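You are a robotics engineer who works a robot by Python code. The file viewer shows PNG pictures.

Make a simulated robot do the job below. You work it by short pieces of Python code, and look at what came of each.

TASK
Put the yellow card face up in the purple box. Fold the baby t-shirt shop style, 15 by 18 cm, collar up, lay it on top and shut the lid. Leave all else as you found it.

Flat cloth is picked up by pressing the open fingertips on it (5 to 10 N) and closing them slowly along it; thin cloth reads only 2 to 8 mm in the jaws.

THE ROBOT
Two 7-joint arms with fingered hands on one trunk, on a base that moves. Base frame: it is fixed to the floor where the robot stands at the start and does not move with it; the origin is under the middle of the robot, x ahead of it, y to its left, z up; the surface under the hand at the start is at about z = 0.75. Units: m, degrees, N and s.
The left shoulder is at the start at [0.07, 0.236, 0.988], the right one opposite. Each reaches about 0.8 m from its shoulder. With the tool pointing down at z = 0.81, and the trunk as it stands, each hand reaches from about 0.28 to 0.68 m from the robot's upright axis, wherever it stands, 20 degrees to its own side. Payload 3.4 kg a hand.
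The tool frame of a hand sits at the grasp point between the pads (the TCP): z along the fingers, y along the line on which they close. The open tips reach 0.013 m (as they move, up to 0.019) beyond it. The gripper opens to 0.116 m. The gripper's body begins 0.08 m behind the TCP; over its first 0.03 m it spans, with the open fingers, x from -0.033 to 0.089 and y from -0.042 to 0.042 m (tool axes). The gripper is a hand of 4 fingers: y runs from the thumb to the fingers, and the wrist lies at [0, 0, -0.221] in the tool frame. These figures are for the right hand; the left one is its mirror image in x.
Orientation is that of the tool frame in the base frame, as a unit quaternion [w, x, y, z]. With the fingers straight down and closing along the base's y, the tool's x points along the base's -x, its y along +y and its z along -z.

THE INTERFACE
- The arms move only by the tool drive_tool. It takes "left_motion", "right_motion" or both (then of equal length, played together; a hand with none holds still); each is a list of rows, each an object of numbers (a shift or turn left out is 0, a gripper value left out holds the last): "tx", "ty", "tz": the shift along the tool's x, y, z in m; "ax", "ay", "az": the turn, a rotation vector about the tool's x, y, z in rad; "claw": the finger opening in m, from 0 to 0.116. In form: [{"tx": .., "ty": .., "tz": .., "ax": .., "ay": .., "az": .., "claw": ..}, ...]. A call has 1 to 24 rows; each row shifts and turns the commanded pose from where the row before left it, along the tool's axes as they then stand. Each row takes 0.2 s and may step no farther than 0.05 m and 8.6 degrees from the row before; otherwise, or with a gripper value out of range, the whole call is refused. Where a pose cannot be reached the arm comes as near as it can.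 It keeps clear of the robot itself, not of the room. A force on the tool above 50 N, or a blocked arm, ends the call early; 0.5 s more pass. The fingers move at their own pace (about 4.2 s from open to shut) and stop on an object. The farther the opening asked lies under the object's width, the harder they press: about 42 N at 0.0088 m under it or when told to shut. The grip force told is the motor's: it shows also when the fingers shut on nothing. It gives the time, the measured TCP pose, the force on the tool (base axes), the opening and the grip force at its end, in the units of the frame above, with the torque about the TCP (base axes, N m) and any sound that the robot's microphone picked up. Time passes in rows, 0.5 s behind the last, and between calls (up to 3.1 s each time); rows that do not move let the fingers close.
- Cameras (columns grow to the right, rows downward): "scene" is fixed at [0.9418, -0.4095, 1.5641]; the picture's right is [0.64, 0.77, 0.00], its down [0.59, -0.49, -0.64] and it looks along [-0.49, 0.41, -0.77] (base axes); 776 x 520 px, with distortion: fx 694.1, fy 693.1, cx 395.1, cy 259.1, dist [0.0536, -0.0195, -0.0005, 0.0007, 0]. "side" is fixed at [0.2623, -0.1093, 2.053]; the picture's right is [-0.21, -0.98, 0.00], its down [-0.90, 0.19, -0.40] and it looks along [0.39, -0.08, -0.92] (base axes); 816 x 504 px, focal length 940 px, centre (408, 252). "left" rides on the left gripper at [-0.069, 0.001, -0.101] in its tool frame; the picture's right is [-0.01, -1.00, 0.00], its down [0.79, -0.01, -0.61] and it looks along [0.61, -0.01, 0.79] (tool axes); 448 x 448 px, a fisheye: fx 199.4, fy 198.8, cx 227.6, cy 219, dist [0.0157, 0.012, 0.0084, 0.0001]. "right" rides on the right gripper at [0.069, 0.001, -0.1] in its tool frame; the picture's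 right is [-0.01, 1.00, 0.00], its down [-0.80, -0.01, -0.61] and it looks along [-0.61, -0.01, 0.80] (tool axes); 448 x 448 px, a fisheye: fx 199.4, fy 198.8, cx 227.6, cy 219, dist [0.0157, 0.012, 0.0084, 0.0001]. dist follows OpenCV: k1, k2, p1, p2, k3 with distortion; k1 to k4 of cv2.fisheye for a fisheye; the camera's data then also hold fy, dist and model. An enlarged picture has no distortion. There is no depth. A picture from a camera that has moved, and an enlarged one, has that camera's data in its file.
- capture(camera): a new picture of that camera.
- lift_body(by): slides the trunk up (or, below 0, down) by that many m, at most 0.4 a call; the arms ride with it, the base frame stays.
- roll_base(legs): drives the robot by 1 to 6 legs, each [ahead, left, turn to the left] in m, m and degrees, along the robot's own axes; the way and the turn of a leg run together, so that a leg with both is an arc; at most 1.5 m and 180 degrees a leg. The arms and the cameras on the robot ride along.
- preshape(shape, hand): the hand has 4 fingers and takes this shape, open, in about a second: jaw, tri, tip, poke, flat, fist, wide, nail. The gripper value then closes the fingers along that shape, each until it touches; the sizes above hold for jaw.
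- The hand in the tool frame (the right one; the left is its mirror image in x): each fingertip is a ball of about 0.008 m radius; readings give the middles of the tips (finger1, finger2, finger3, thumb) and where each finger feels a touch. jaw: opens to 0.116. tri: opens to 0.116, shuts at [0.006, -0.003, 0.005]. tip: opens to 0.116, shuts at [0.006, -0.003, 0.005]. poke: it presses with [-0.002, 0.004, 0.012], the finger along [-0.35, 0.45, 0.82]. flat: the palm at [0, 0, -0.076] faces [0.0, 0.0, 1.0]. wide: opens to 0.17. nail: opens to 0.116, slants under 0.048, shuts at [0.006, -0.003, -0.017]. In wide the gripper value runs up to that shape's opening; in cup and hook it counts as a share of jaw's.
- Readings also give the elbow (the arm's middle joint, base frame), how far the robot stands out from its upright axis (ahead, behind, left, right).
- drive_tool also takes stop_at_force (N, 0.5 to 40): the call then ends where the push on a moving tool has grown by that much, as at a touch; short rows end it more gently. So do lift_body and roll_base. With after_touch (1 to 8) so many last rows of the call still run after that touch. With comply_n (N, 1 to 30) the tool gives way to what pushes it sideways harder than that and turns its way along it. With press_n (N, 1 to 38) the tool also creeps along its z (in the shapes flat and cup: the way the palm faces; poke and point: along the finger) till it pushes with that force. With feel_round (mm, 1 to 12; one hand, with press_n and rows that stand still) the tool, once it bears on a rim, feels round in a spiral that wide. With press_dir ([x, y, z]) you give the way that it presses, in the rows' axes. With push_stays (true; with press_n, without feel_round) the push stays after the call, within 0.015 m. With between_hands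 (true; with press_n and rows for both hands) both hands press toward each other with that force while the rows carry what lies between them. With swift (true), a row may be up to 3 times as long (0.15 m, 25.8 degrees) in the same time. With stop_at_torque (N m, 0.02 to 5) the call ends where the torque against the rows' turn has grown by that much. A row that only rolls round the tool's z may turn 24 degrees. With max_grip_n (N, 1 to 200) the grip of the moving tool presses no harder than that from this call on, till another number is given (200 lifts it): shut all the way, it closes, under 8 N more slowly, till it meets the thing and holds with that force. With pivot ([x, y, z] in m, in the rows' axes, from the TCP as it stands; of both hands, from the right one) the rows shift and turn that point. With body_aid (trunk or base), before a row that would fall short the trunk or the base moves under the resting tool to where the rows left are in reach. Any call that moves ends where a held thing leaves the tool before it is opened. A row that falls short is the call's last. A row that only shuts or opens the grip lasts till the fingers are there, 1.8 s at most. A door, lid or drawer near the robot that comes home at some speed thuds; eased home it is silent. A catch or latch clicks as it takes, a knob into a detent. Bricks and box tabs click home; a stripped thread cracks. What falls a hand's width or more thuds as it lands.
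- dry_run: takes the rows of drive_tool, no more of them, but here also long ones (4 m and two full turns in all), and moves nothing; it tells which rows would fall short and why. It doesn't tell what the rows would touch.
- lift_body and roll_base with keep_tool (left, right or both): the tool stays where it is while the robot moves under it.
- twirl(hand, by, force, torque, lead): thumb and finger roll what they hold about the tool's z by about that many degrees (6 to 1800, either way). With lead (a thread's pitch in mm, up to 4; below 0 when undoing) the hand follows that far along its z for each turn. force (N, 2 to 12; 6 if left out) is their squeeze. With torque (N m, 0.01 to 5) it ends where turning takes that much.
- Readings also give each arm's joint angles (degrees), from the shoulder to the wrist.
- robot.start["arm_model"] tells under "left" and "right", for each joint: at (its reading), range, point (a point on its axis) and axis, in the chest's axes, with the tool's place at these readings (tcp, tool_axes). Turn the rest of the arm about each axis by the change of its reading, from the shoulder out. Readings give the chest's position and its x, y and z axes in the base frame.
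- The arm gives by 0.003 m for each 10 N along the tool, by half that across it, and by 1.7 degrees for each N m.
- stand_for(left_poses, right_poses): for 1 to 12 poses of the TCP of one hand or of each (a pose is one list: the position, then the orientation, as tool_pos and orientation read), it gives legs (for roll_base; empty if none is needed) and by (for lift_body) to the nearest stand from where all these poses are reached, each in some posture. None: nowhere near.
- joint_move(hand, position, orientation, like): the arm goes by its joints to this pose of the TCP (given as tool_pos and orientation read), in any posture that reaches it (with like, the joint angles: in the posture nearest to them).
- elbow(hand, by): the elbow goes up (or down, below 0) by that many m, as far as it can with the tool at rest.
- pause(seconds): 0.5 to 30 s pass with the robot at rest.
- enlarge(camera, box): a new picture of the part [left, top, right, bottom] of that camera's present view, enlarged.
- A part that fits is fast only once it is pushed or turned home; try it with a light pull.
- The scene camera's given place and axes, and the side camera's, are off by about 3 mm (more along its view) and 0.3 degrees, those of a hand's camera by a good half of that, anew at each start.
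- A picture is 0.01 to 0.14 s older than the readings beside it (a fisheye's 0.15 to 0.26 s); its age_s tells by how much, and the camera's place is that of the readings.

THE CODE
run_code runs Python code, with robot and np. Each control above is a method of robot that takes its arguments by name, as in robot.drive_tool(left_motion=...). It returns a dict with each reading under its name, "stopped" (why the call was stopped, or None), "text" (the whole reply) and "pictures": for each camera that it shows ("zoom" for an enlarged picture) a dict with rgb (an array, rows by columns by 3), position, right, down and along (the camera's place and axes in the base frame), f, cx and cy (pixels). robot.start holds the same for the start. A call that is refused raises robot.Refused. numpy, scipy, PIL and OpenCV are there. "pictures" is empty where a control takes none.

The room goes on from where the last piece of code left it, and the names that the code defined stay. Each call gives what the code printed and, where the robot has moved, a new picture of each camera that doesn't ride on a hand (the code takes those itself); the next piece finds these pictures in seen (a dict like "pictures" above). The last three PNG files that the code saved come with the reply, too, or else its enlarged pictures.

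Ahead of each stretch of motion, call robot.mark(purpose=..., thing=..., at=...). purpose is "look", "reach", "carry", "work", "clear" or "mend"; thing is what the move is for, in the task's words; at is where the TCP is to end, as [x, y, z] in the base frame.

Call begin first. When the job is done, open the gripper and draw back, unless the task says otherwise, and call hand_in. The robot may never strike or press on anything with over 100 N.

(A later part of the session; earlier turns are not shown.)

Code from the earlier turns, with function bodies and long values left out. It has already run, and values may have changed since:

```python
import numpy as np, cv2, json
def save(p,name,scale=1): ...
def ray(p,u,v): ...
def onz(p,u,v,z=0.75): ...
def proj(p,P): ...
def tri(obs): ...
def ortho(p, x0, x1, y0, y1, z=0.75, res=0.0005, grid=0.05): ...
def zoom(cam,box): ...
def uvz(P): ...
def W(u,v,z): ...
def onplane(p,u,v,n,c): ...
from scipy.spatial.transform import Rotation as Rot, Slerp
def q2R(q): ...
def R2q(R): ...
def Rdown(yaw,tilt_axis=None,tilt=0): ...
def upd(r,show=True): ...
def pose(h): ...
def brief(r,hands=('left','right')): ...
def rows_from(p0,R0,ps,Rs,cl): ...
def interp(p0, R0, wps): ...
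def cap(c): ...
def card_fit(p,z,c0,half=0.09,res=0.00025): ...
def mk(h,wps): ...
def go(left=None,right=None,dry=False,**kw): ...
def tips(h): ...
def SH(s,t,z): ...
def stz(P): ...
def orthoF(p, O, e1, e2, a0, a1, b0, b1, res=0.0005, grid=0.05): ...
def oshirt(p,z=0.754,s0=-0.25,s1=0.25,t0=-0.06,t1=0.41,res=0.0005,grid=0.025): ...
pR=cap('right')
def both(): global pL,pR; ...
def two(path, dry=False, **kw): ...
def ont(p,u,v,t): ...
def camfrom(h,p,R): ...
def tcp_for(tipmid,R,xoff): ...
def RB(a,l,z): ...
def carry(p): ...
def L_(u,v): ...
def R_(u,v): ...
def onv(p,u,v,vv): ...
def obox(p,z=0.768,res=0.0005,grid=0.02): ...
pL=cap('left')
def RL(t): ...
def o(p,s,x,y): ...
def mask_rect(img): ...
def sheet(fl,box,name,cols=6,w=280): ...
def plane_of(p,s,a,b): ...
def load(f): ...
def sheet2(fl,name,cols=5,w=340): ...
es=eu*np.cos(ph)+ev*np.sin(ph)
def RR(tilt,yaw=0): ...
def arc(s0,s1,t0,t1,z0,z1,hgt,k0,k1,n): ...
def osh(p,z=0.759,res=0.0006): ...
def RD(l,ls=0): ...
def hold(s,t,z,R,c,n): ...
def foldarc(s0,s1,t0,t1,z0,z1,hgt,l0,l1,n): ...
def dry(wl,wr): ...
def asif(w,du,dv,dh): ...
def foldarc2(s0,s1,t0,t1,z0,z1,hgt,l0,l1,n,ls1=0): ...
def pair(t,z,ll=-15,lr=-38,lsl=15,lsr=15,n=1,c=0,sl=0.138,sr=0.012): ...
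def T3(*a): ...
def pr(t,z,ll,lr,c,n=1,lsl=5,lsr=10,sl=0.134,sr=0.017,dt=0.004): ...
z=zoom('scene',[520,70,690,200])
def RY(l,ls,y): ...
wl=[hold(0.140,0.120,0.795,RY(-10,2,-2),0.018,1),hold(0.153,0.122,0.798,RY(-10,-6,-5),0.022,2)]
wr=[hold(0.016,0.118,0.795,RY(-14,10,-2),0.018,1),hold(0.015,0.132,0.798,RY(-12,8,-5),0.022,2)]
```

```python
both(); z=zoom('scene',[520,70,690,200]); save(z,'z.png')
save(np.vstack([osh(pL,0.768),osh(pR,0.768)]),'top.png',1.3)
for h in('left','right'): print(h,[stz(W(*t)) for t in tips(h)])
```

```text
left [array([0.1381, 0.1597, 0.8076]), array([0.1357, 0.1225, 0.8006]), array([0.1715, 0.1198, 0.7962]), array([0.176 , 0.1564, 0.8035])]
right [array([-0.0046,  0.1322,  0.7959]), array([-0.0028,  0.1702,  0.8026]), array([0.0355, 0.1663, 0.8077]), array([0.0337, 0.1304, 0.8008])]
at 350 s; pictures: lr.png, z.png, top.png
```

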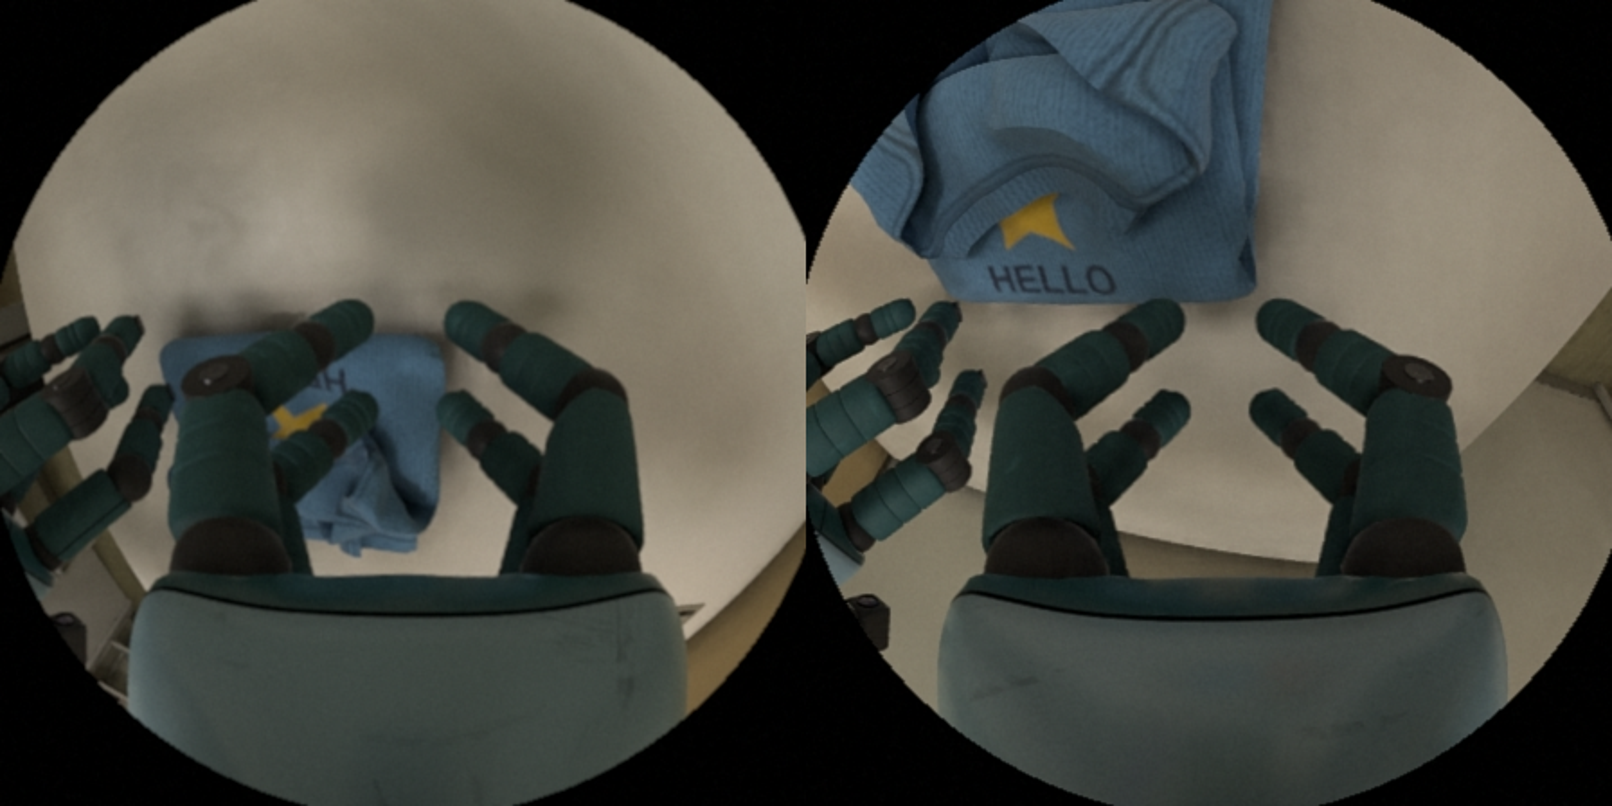

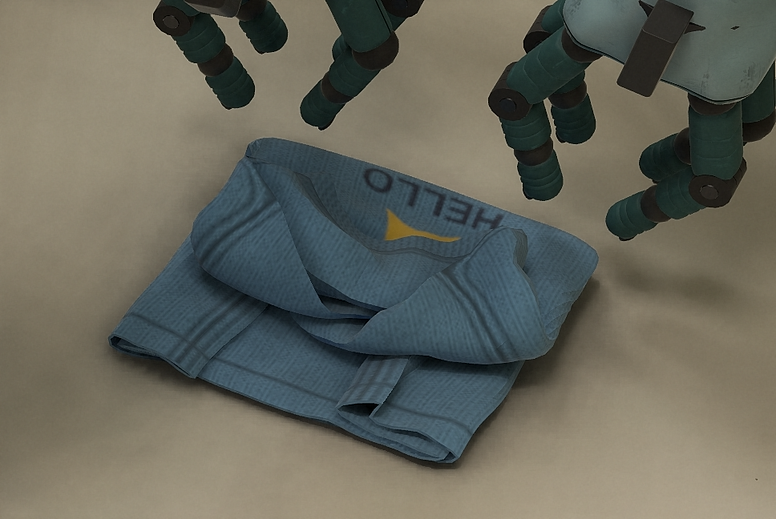

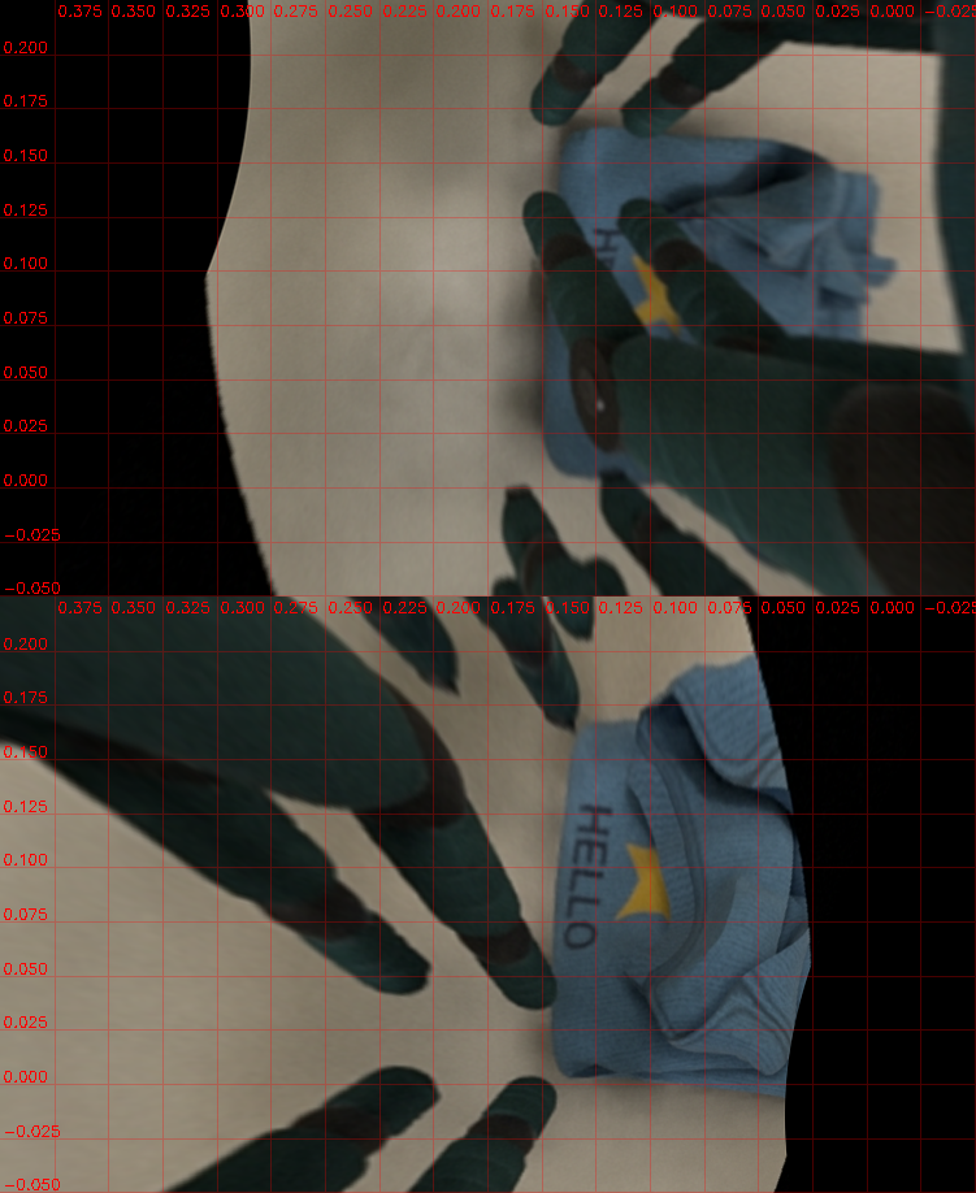

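```python
wl=[hold(0.154,0.124,0.778,RY(-10,-6,-5),0.022,1),hold(0.154,0.124,0.757,RY(-10,-6,-5),0.022,3)]
wr=[hold(0.015,0.129,0.778,RY(-12,8,-5),0.022,1),hold(0.015,0.129,0.757,RY(-12,8,-5),0.022,3)]
robot.mark(purpose='reach',thing='baby t-shirt (corners of the fold)',at=[float(x) for x in wr[-1][0]])
r=go(left=wl,right=wr,stop_at_force=5)
for h in('left','right'): print(h,[stz(W(*t)) for t in tips(h)])
```

```text
t 352.2 stopped stopped in row 4 (right hand): the force on the tool changed by as much as was asked; the commanded pose now lies on the row's line, as far along as the tool got | clock: 352.2
  left p [0.4935, 0.5546, 0.7711] uvz [0.5942 0.4451 0.7711] F [0.1, 1.3, 2.4] w 0.0223 g 0.1 q [74.7, -10.1, -95.0, 27.3, -100.3, 86.0, 34.2] elb [0.3437 0.5158 1.067 ]
  right p [0.3619, 0.503, 0.772] uvz [0.4549 0.4208 0.772 ] F [0.5, 1.0, 3.5] w 0.0223 g 0.0 q [73.9, 17.3, -100.6, 99.7, -117.1, 66.3, 92.4] elb [0.439 0.076 1.06 ]
   left joints allow a turn about the tool's z of: [200.0, -140.0]
   right joints allow a turn about the tool's z of: [110.0, -270.0]
   stopped in row 4 (right hand): the force on the tool changed by as much as was asked; the commanded pose now lies on the row's line, as far along as the tool got
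left [array([0.1393, 0.1615, 0.7723]), array([0.1369, 0.1243, 0.7653]), array([0.1727, 0.1217, 0.7608]), array([0.1772, 0.1583, 0.7681])]
right [array([-0.0036,  0.1292,  0.7613]), array([-0.0018,  0.1671,  0.768 ]), array([0.0365, 0.1632, 0.7732]), array([0.0338, 0.1261, 0.7669])]
at 352 s; pictures: scene, side
```

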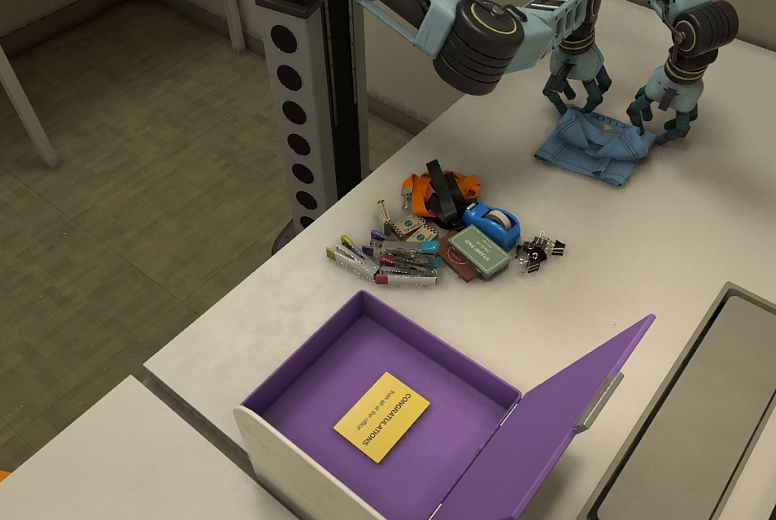

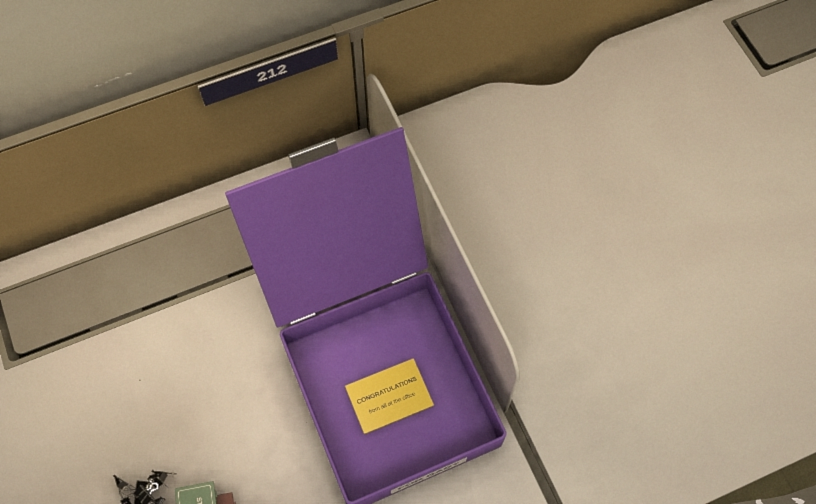

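```python
both(); z=zoom('scene',[520,70,690,200]); save(z,'z.png')
```

```text
at 352 s; pictures: lr.png, z.png
```

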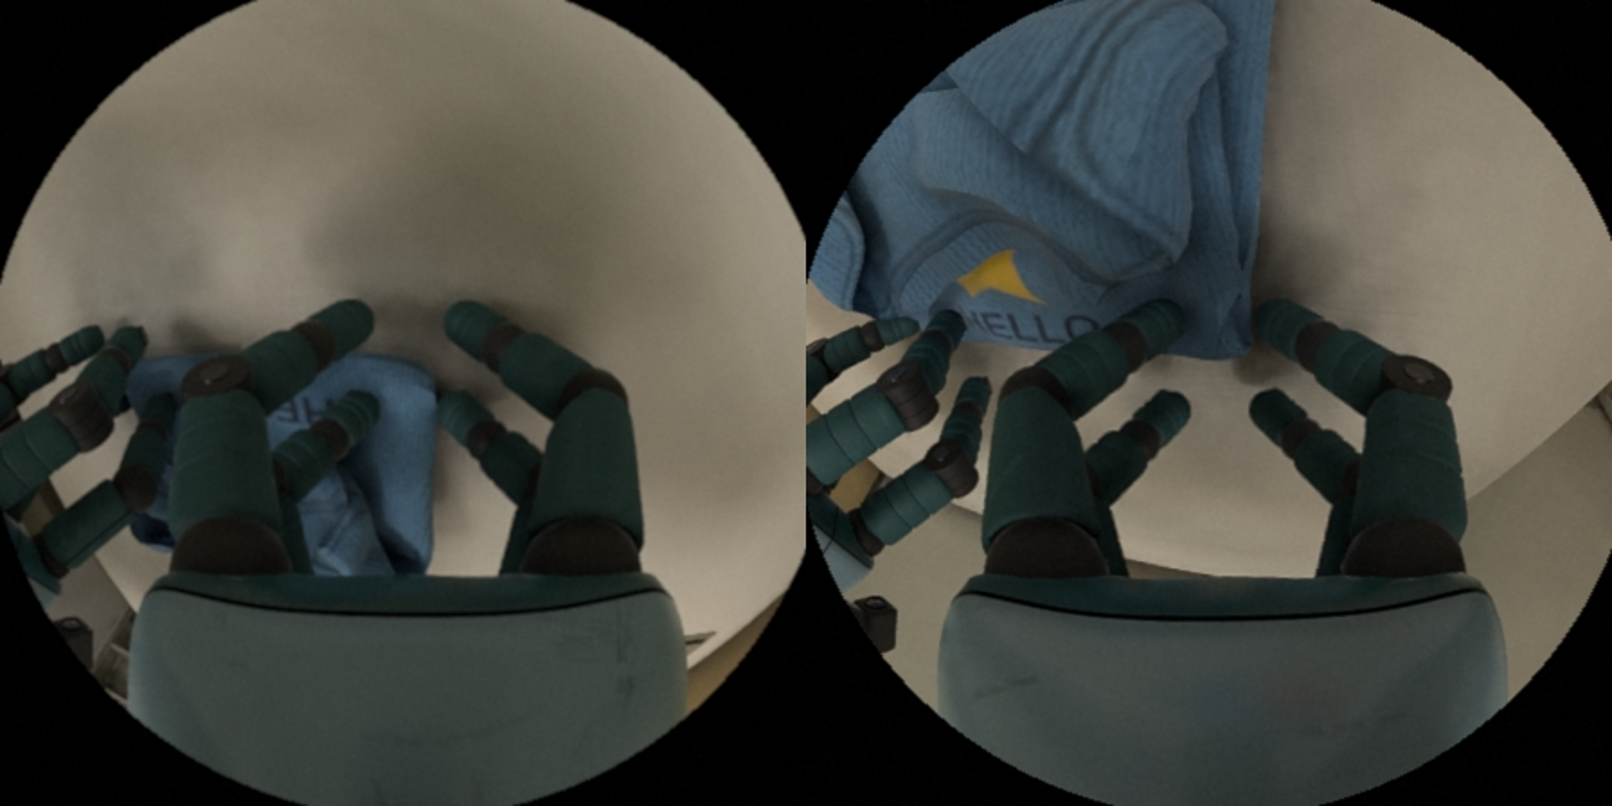

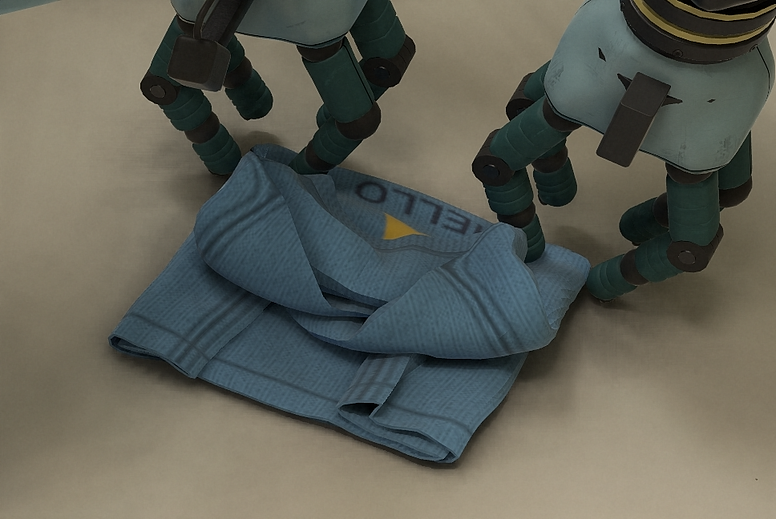

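```python
robot.mark(purpose='work',thing='baby t-shirt (pinch the fold corners)',at=[float(x) for x in pose('right')[0]])
rows=[{'claw':0.022}]*2+[{'claw':c} for c in(0.018,0.014,0.010,0.006,0.0,0.0,0.0)]
r=brief(robot.drive_tool(left_motion=rows,right_motion=rows,press_n=5,max_grip_n=16)); CMD={}
for h in('left','right'): print(h,[stz(W(*t)) for t in tips(h)])
```

```text
t 355.6 stopped None | clock: 355.6
  left p [0.4931, 0.5546, 0.7704] uvz [0.5938 0.4452 0.7704] F [-1.6, -0.1, 4.7] w 0.0 g 16.0 q [74.5, -10.5, -95.0, 26.5, -100.2, 85.9, 33.6] elb [0.3433 0.5139 1.067 ]
  right p [0.3617, 0.5029, 0.7711] uvz [0.4547 0.4207 0.7711] F [2.1, 0.7, 5.1] w 0.0119 g 16.0 q [73.8, 17.2, -100.6, 99.5, -117.2, 66.2, 92.3] elb [0.439 0.076 1.059]
   left joints allow a turn about the tool's z of: [200.0, -140.0]
   right joints allow a turn about the tool's z of: [110.0, -270.0]
left [array([0.1501, 0.1607, 0.7685]), array([0.1375, 0.1244, 0.7648]), array([0.1548, 0.1227, 0.763 ]), array([0.1617, 0.159 , 0.7688])]
right [array([0.0086, 0.1278, 0.7653]), array([0.0116, 0.165 , 0.7733]), array([0.0224, 0.1643, 0.7747]), array([0.026 , 0.1268, 0.7655])]
at 356 s; pictures: scene, side
```

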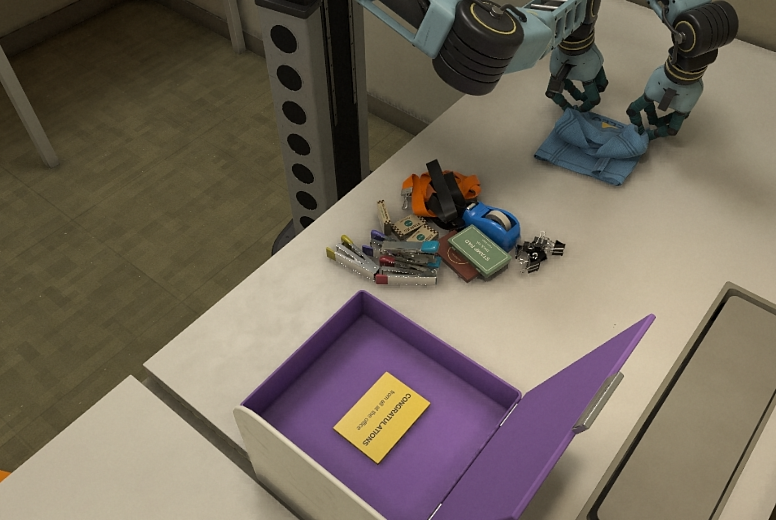

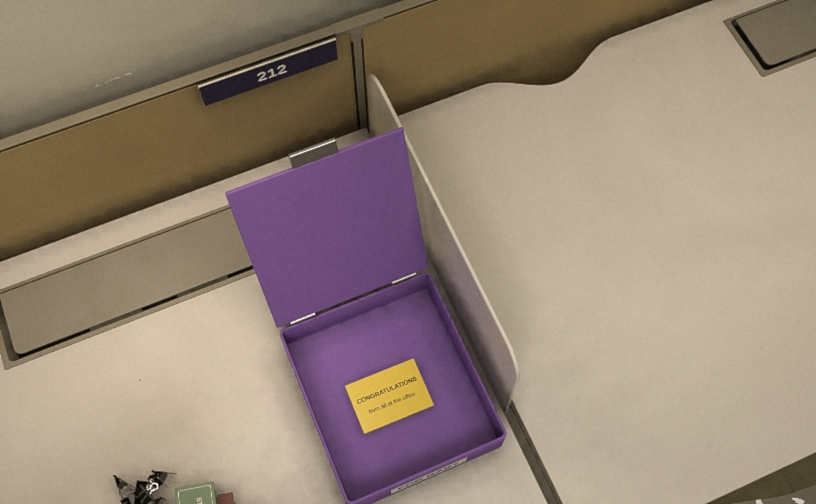

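```python
both(); z=zoom('scene',[520,70,690,200]); save(z,'z.png')
```

```text
at 357 s; pictures: lr.png, z.png
```

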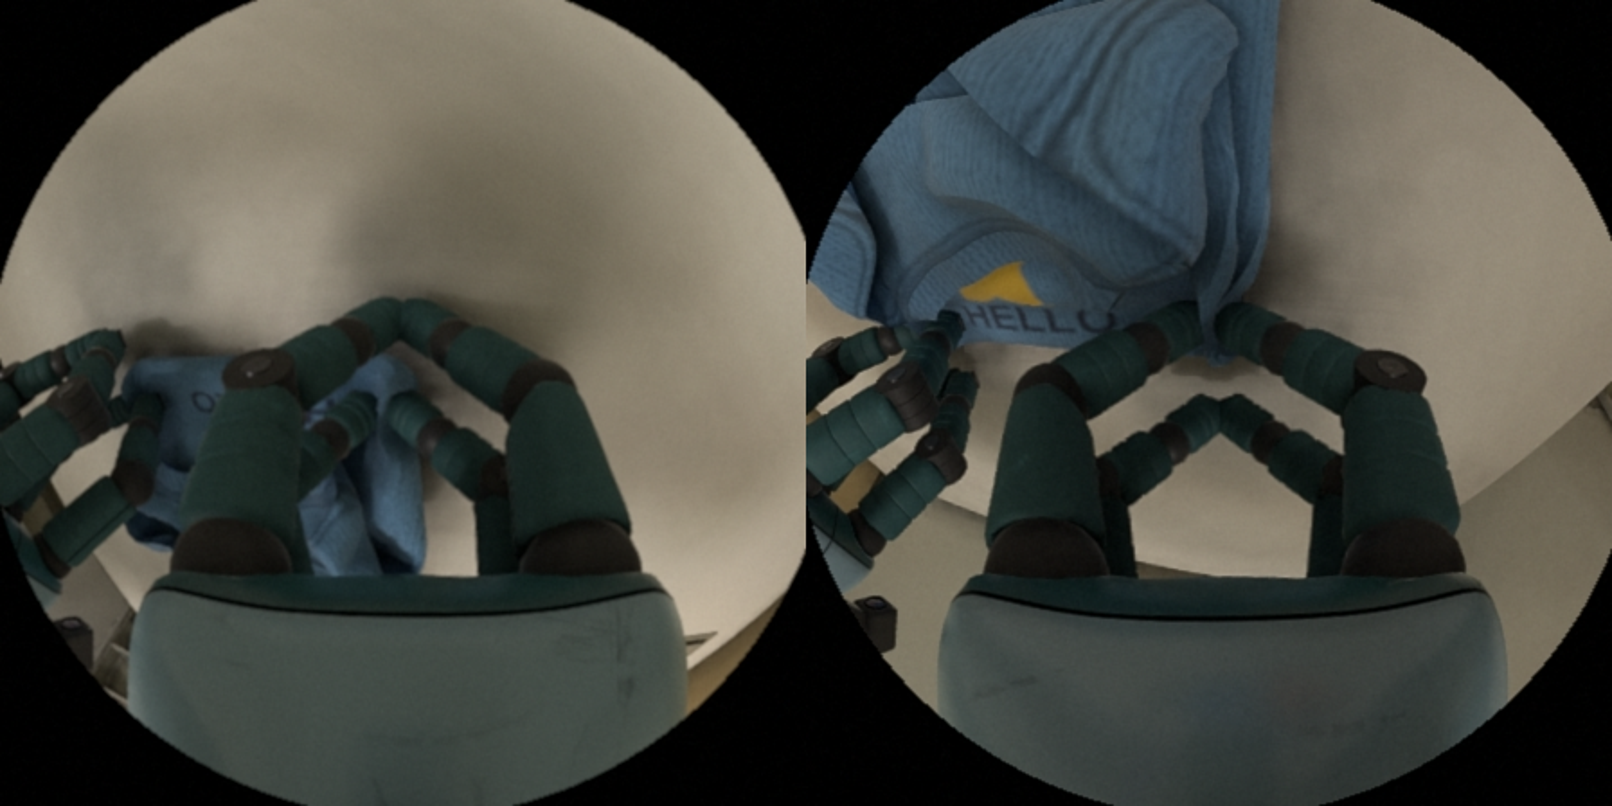

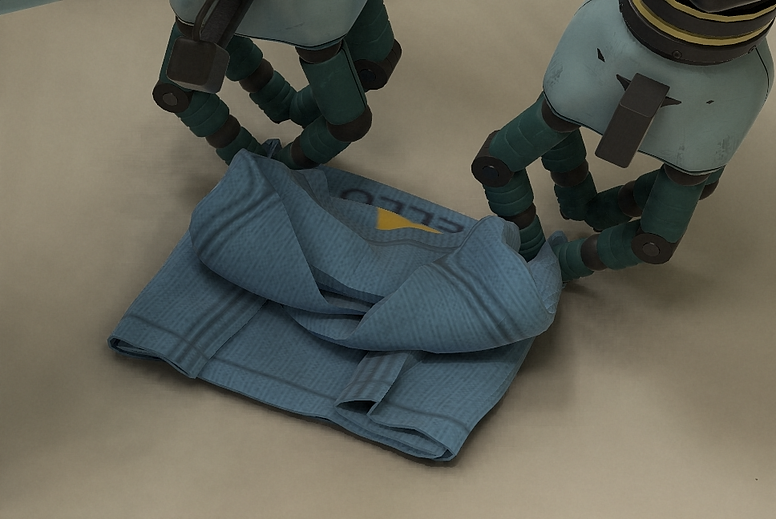

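```python
def PP(C,psi,l,n=1,c=0,lsl=-4,lsr=6,sep=0.132,dl=0):
    Rz=Rot.from_euler('z',psi,degrees=True).as_matrix(); d=Rz@es
    Rl=RY(l+dl,lsl,psi-3); Rr=RY(l,lsr,psi-3)
    return (tcp_for(C+d*sep/2,Rl,0.019),Rl,c,n),(tcp_for(C-d*sep/2,Rr,0.019),Rr,c,n)
def two(ww): return [w[0] for w in ww],[w[1] for w in ww]
CMD={}
ww=[PP(SH(0.084,0.125,0.785),-2,-12,2,dl=2,lsl=-5,lsr=8,sep=0.136),PP(SH(0.080,0.112,0.85),-1,-14,3,dl=2),PP(SH(0.070,0.095,0.92),0,-16,3,lsl=-2),PP(SH(0.060,0.085,0.985),0,-18,3,lsl=0)]
wl,wr=two(ww); d=dry(wl,wr); print(d)
if d.startswith('every'):
    robot.mark(purpose='carry',thing='baby t-shirt',at=[float(x) for x in wr[-1][0]])
    r=go(left=wl,right=wr)
```

```text
every row is in reach
t 362.7 stopped None | clock: 362.7
  left p [0.4805, 0.5069, 0.9934] uvz [0.5719 0.4009 0.9934] F [-0.2, 0.8, -0.6] w 0.0 g 15.9 q [99.7, -6.4, -92.1, 52.2, -91.2, 107.9, 54.0] elb [0.3507 0.5348 1.183 ]
  right p [0.3598, 0.4541, 0.994] uvz [0.4431 0.3733 0.994 ] F [-0.5, 1.3, 0.4] w 0.0115 g 15.9 q [91.7, 33.4, -79.4, 118.6, -88.6, 81.2, 88.0] elb [0.4403 0.0023 1.151 ]
   left joints allow a turn about the tool's z of: [220.0, -120.0]
   right joints allow a turn about the tool's z of: [80.0, -260.0]
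at 363 s; pictures: scene, side
```

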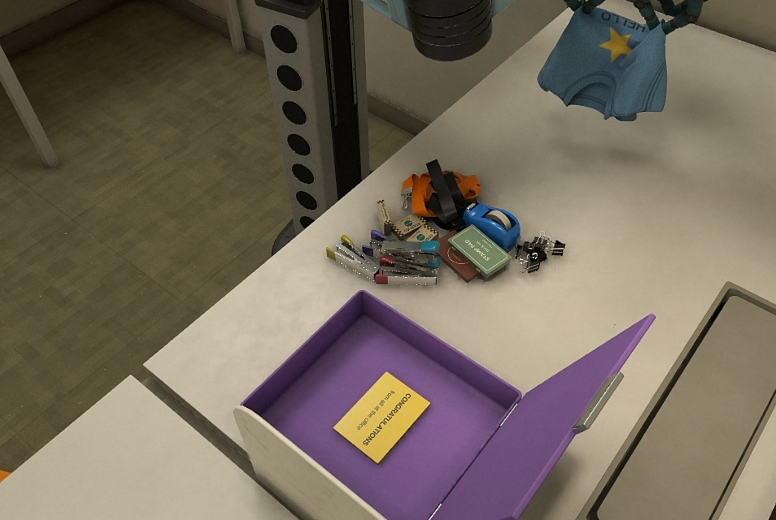

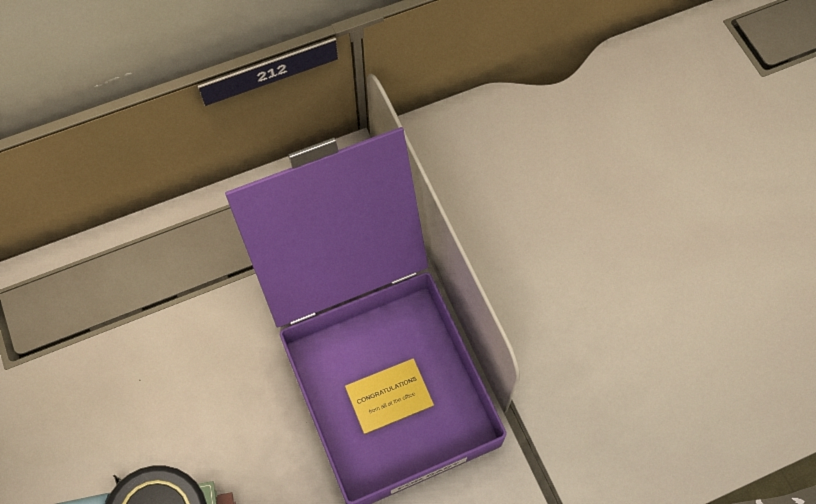

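```python
both(); z=zoom('scene',[500,0,720,150]); save(z,'z.png',1.4)
for h in('left','right'): print(h,[stz(W(*t)) for t in tips(h)])
```

```text
left [array([0.119 , 0.1219, 0.9933]), array([0.1084, 0.086 , 0.9836]), array([0.1257, 0.0851, 0.9836]), array([0.1305, 0.1205, 0.9947])]
right [array([-0.012 ,  0.0843,  0.9864]), array([-0.0103,  0.1204,  0.9985]), array([0.0005, 0.1201, 0.9995]), array([0.0053, 0.0841, 0.9859])]
at 365 s; pictures: lr.png, z.png
```

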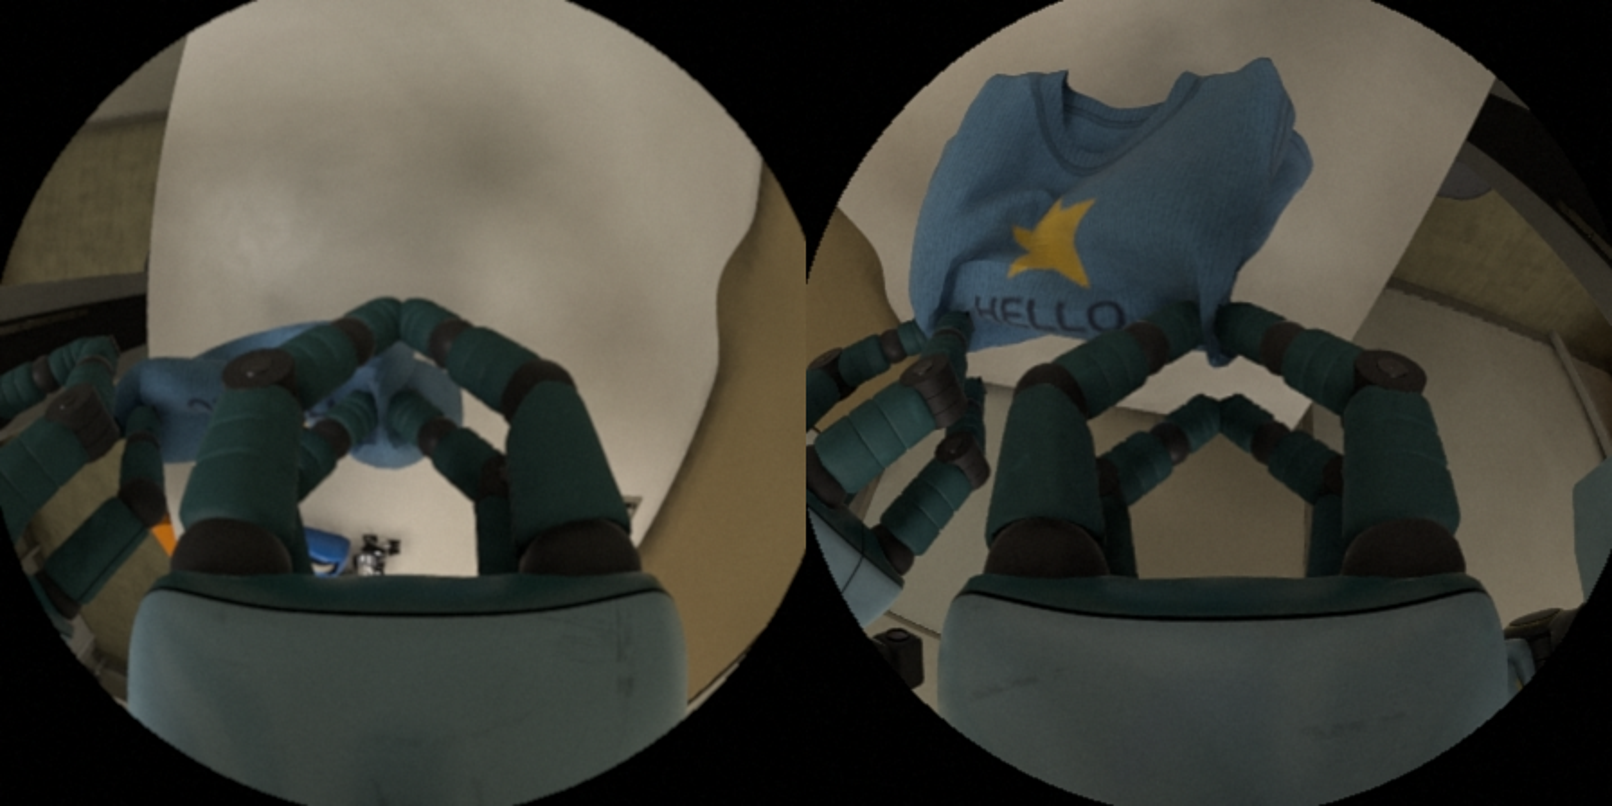

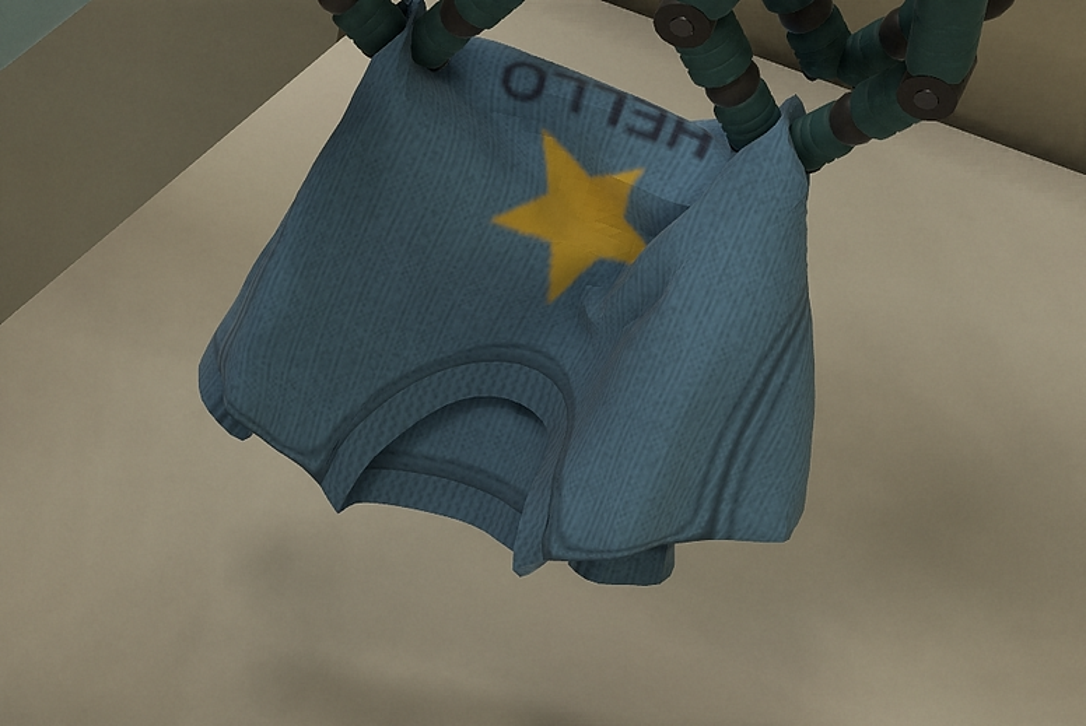

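```python
def RZ(a,b,sc=1.4):
    X,e=tri([(pR,(a[0]-806.4)/1.8,a[1]/1.8),(z,b[0]/sc,b[1]/sc)]); return stz(X),e
for nm,a,b in[('collar far',(1067,70),(520,575)),('collar near',(1188,73),(338,512)),('far corner',(995,75),(790,540)),('near corner',(1265,58),(222,405)),('near corner2',(1265,58),(243,438)),('near corner3',(1265,58),(200,375)),('near sleeve',(1310,160),(200,375)),('near sleeve2',(1310,160),(243,438)),('star top',(1062,198),(550,303)),('star near arm',(1094,200),(491,220)),('neck front',(1085,150),(495,398))]:
    print(nm,*RZ(a,b))
zl=zoom('left',[40,150,280,280]); save(zl,'zl.png')
```

```text
collar far [0.0847 0.0108 0.8558] [0.0014, 0.0014]
collar near [0.0197 0.0243 0.8497] [0.0014, 0.0014]
far corner [0.1424 0.0105 0.8778] [0.0254, 0.0254]
near corner [-0.0223  0.0154  0.8851] [0.0004, 0.0004]
near corner2 [-0.0181  0.0169  0.8731] [0.0041, 0.0041]
near corner3 [-0.0264  0.0138  0.8958] [0.0048, 0.0048]
near sleeve [-0.0473  0.0766  0.8501] [0.0015, 0.0015]
near sleeve2 [-0.0407  0.0868  0.8221] [0.0119, 0.0119]
star top [0.067  0.0621 0.9245] [0.0018, 0.0018]
star near arm [0.0413 0.0566 0.9492] [0.0005, 0.0005]
neck front [0.0615 0.0481 0.8958] [0.0037, 0.0037]
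at 367 s; pictures: zl.png
```

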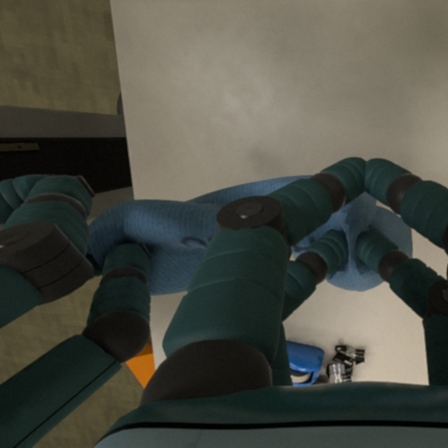

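```python
zr=zoom('right',[170,10,310,190]); save(zr,'zr.png',2)
zr2=zoom('right',[40,10,180,190]); save(zr2,'zr2.png',2)
z2=zoom('scene',[530,40,690,140]); save(z2,'z2.png',1.4)
```

```text
at 370 s; pictures: zr.png, zr2.png, z2.png
```

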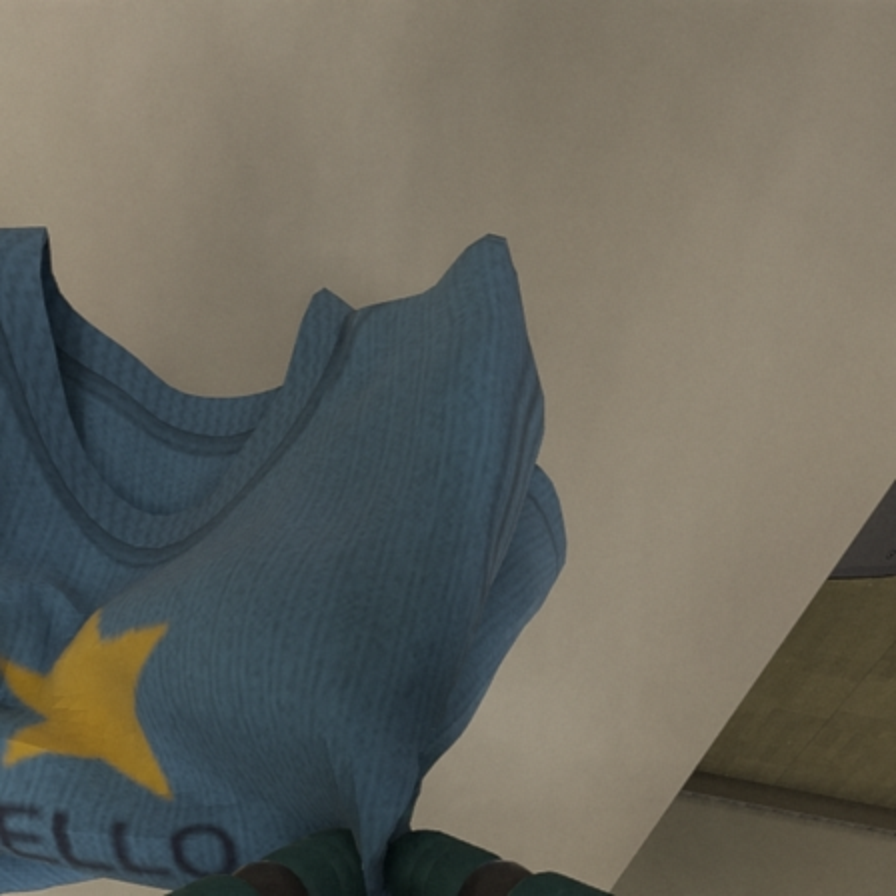

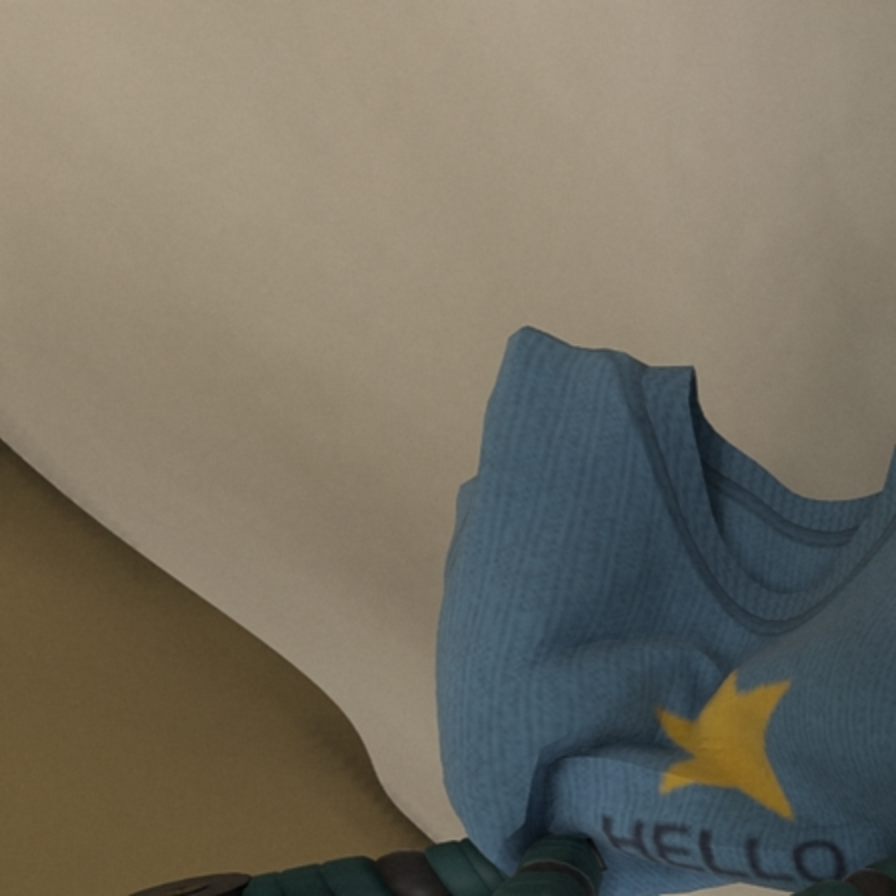

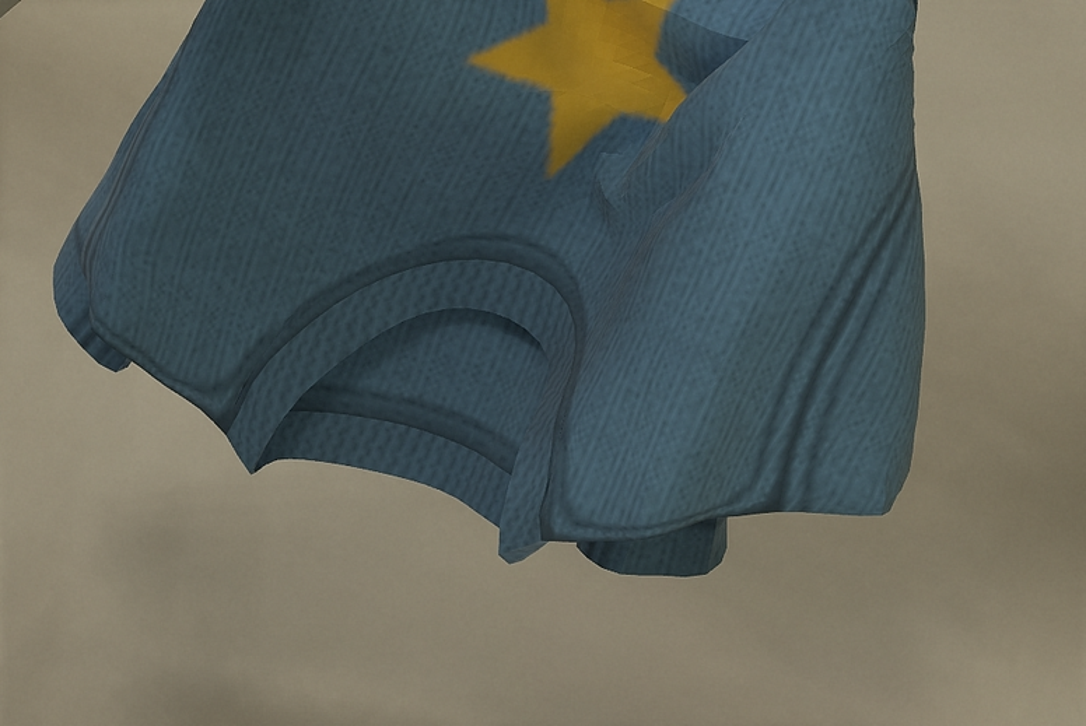

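```python
CMD={}
S0=0.060
ww=[PP(SH(S0,0.045,0.945),0,-14,2,lsl=2),PP(SH(S0,0.025,0.905),0,-12,2,lsl=3)]
for a in np.radians([78,66,54,42,30,18]):
    ww.append(PP(SH(S0,0.020+0.150*np.cos(a),0.762+0.135*np.sin(a)),0,-12,1,lsl=0))
ww.append(PP(SH(S0,0.168,0.782),0,-12,1,lsl=-2)); ww.append(PP(SH(S0,0.170,0.774),0,-12,1,lsl=-2))
wl,wr=two(ww); d=dry(wl,wr); print(d)
if d.startswith('every'):
    robot.mark(purpose='mend',thing='baby t-shirt (lay it down to tuck its sides)',at=[float(x) for x in wr[-1][0]])
    r=go(left=wl,right=wr)
```

```text
every row is in reach
t 375.2 stopped None | clock: 375.2
  left p [0.4472, 0.5865, 0.7831] uvz [0.5552 0.4856 0.7831] F [0.2, 0.8, 0.2] w 0.0 g 16.1 q [80.1, 11.4, -101.4, 65.2, -99.3, 84.7, 53.3] elb [0.3362 0.6194 1.087 ]
  right p [0.3251, 0.5323, 0.7826] uvz [0.4247 0.4568 0.7826] F [0.0, 1.5, 0.4] w 0.0115 g 15.8 q [73.6, 10.1, -98.9, 96.4, -114.3, 68.9, 93.1] elb [0.4367 0.1101 1.058 ]
   left joints allow a turn about the tool's z of: [220.0, -120.0]
   right joints allow a turn about the tool's z of: [110.0, -270.0]
at 375 s; pictures: scene, side
```

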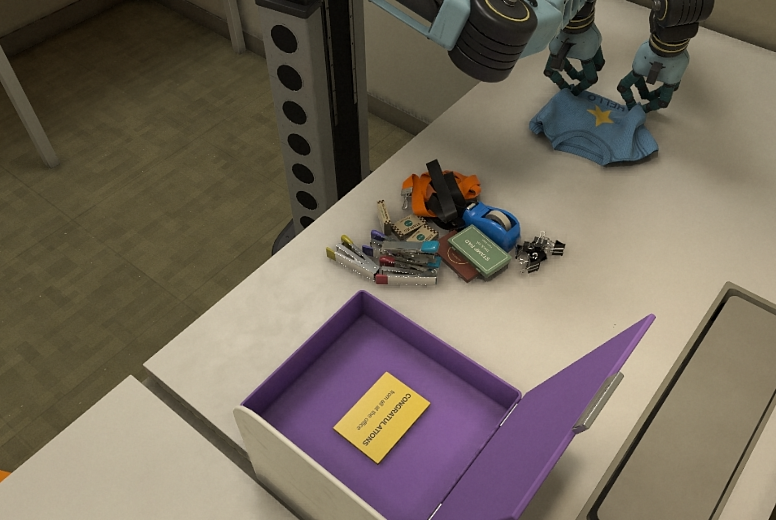

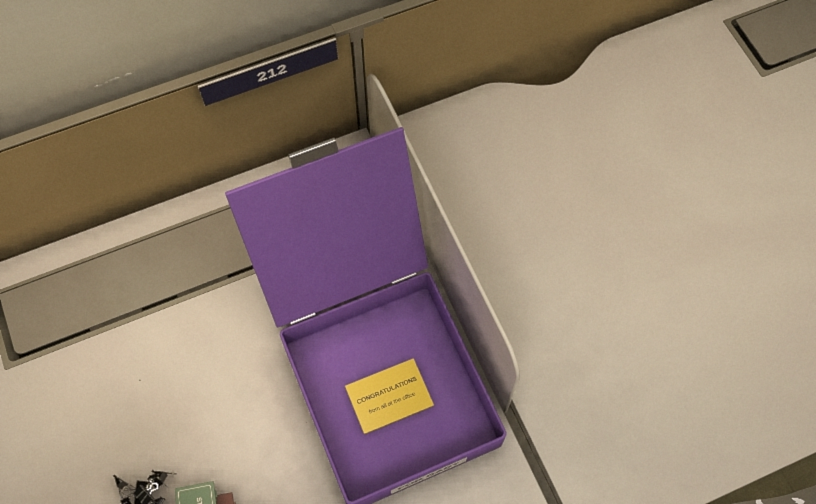

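```python
both(); z=zoom('scene',[500,50,700,200]); save(z,'z.png',1.3)
save(np.vstack([osh(z,0.764),osh(pR,0.766)]),'top.png',1.3)
for h in('left','right'): print(h,[stz(W(*t)) for t in tips(h)])
```

```text
left [array([0.1201, 0.2081, 0.7813]), array([0.1092, 0.1715, 0.7757]), array([0.1265, 0.1704, 0.7751]), array([0.1317, 0.2068, 0.7824])]
right [array([-0.0129,  0.1692,  0.7771]), array([-0.0108,  0.2064,  0.785 ]), array([0.0001, 0.2061, 0.7859]), array([0.0045, 0.1687, 0.7765])]
at 377 s; pictures: lr.png, z.png, top.png
```

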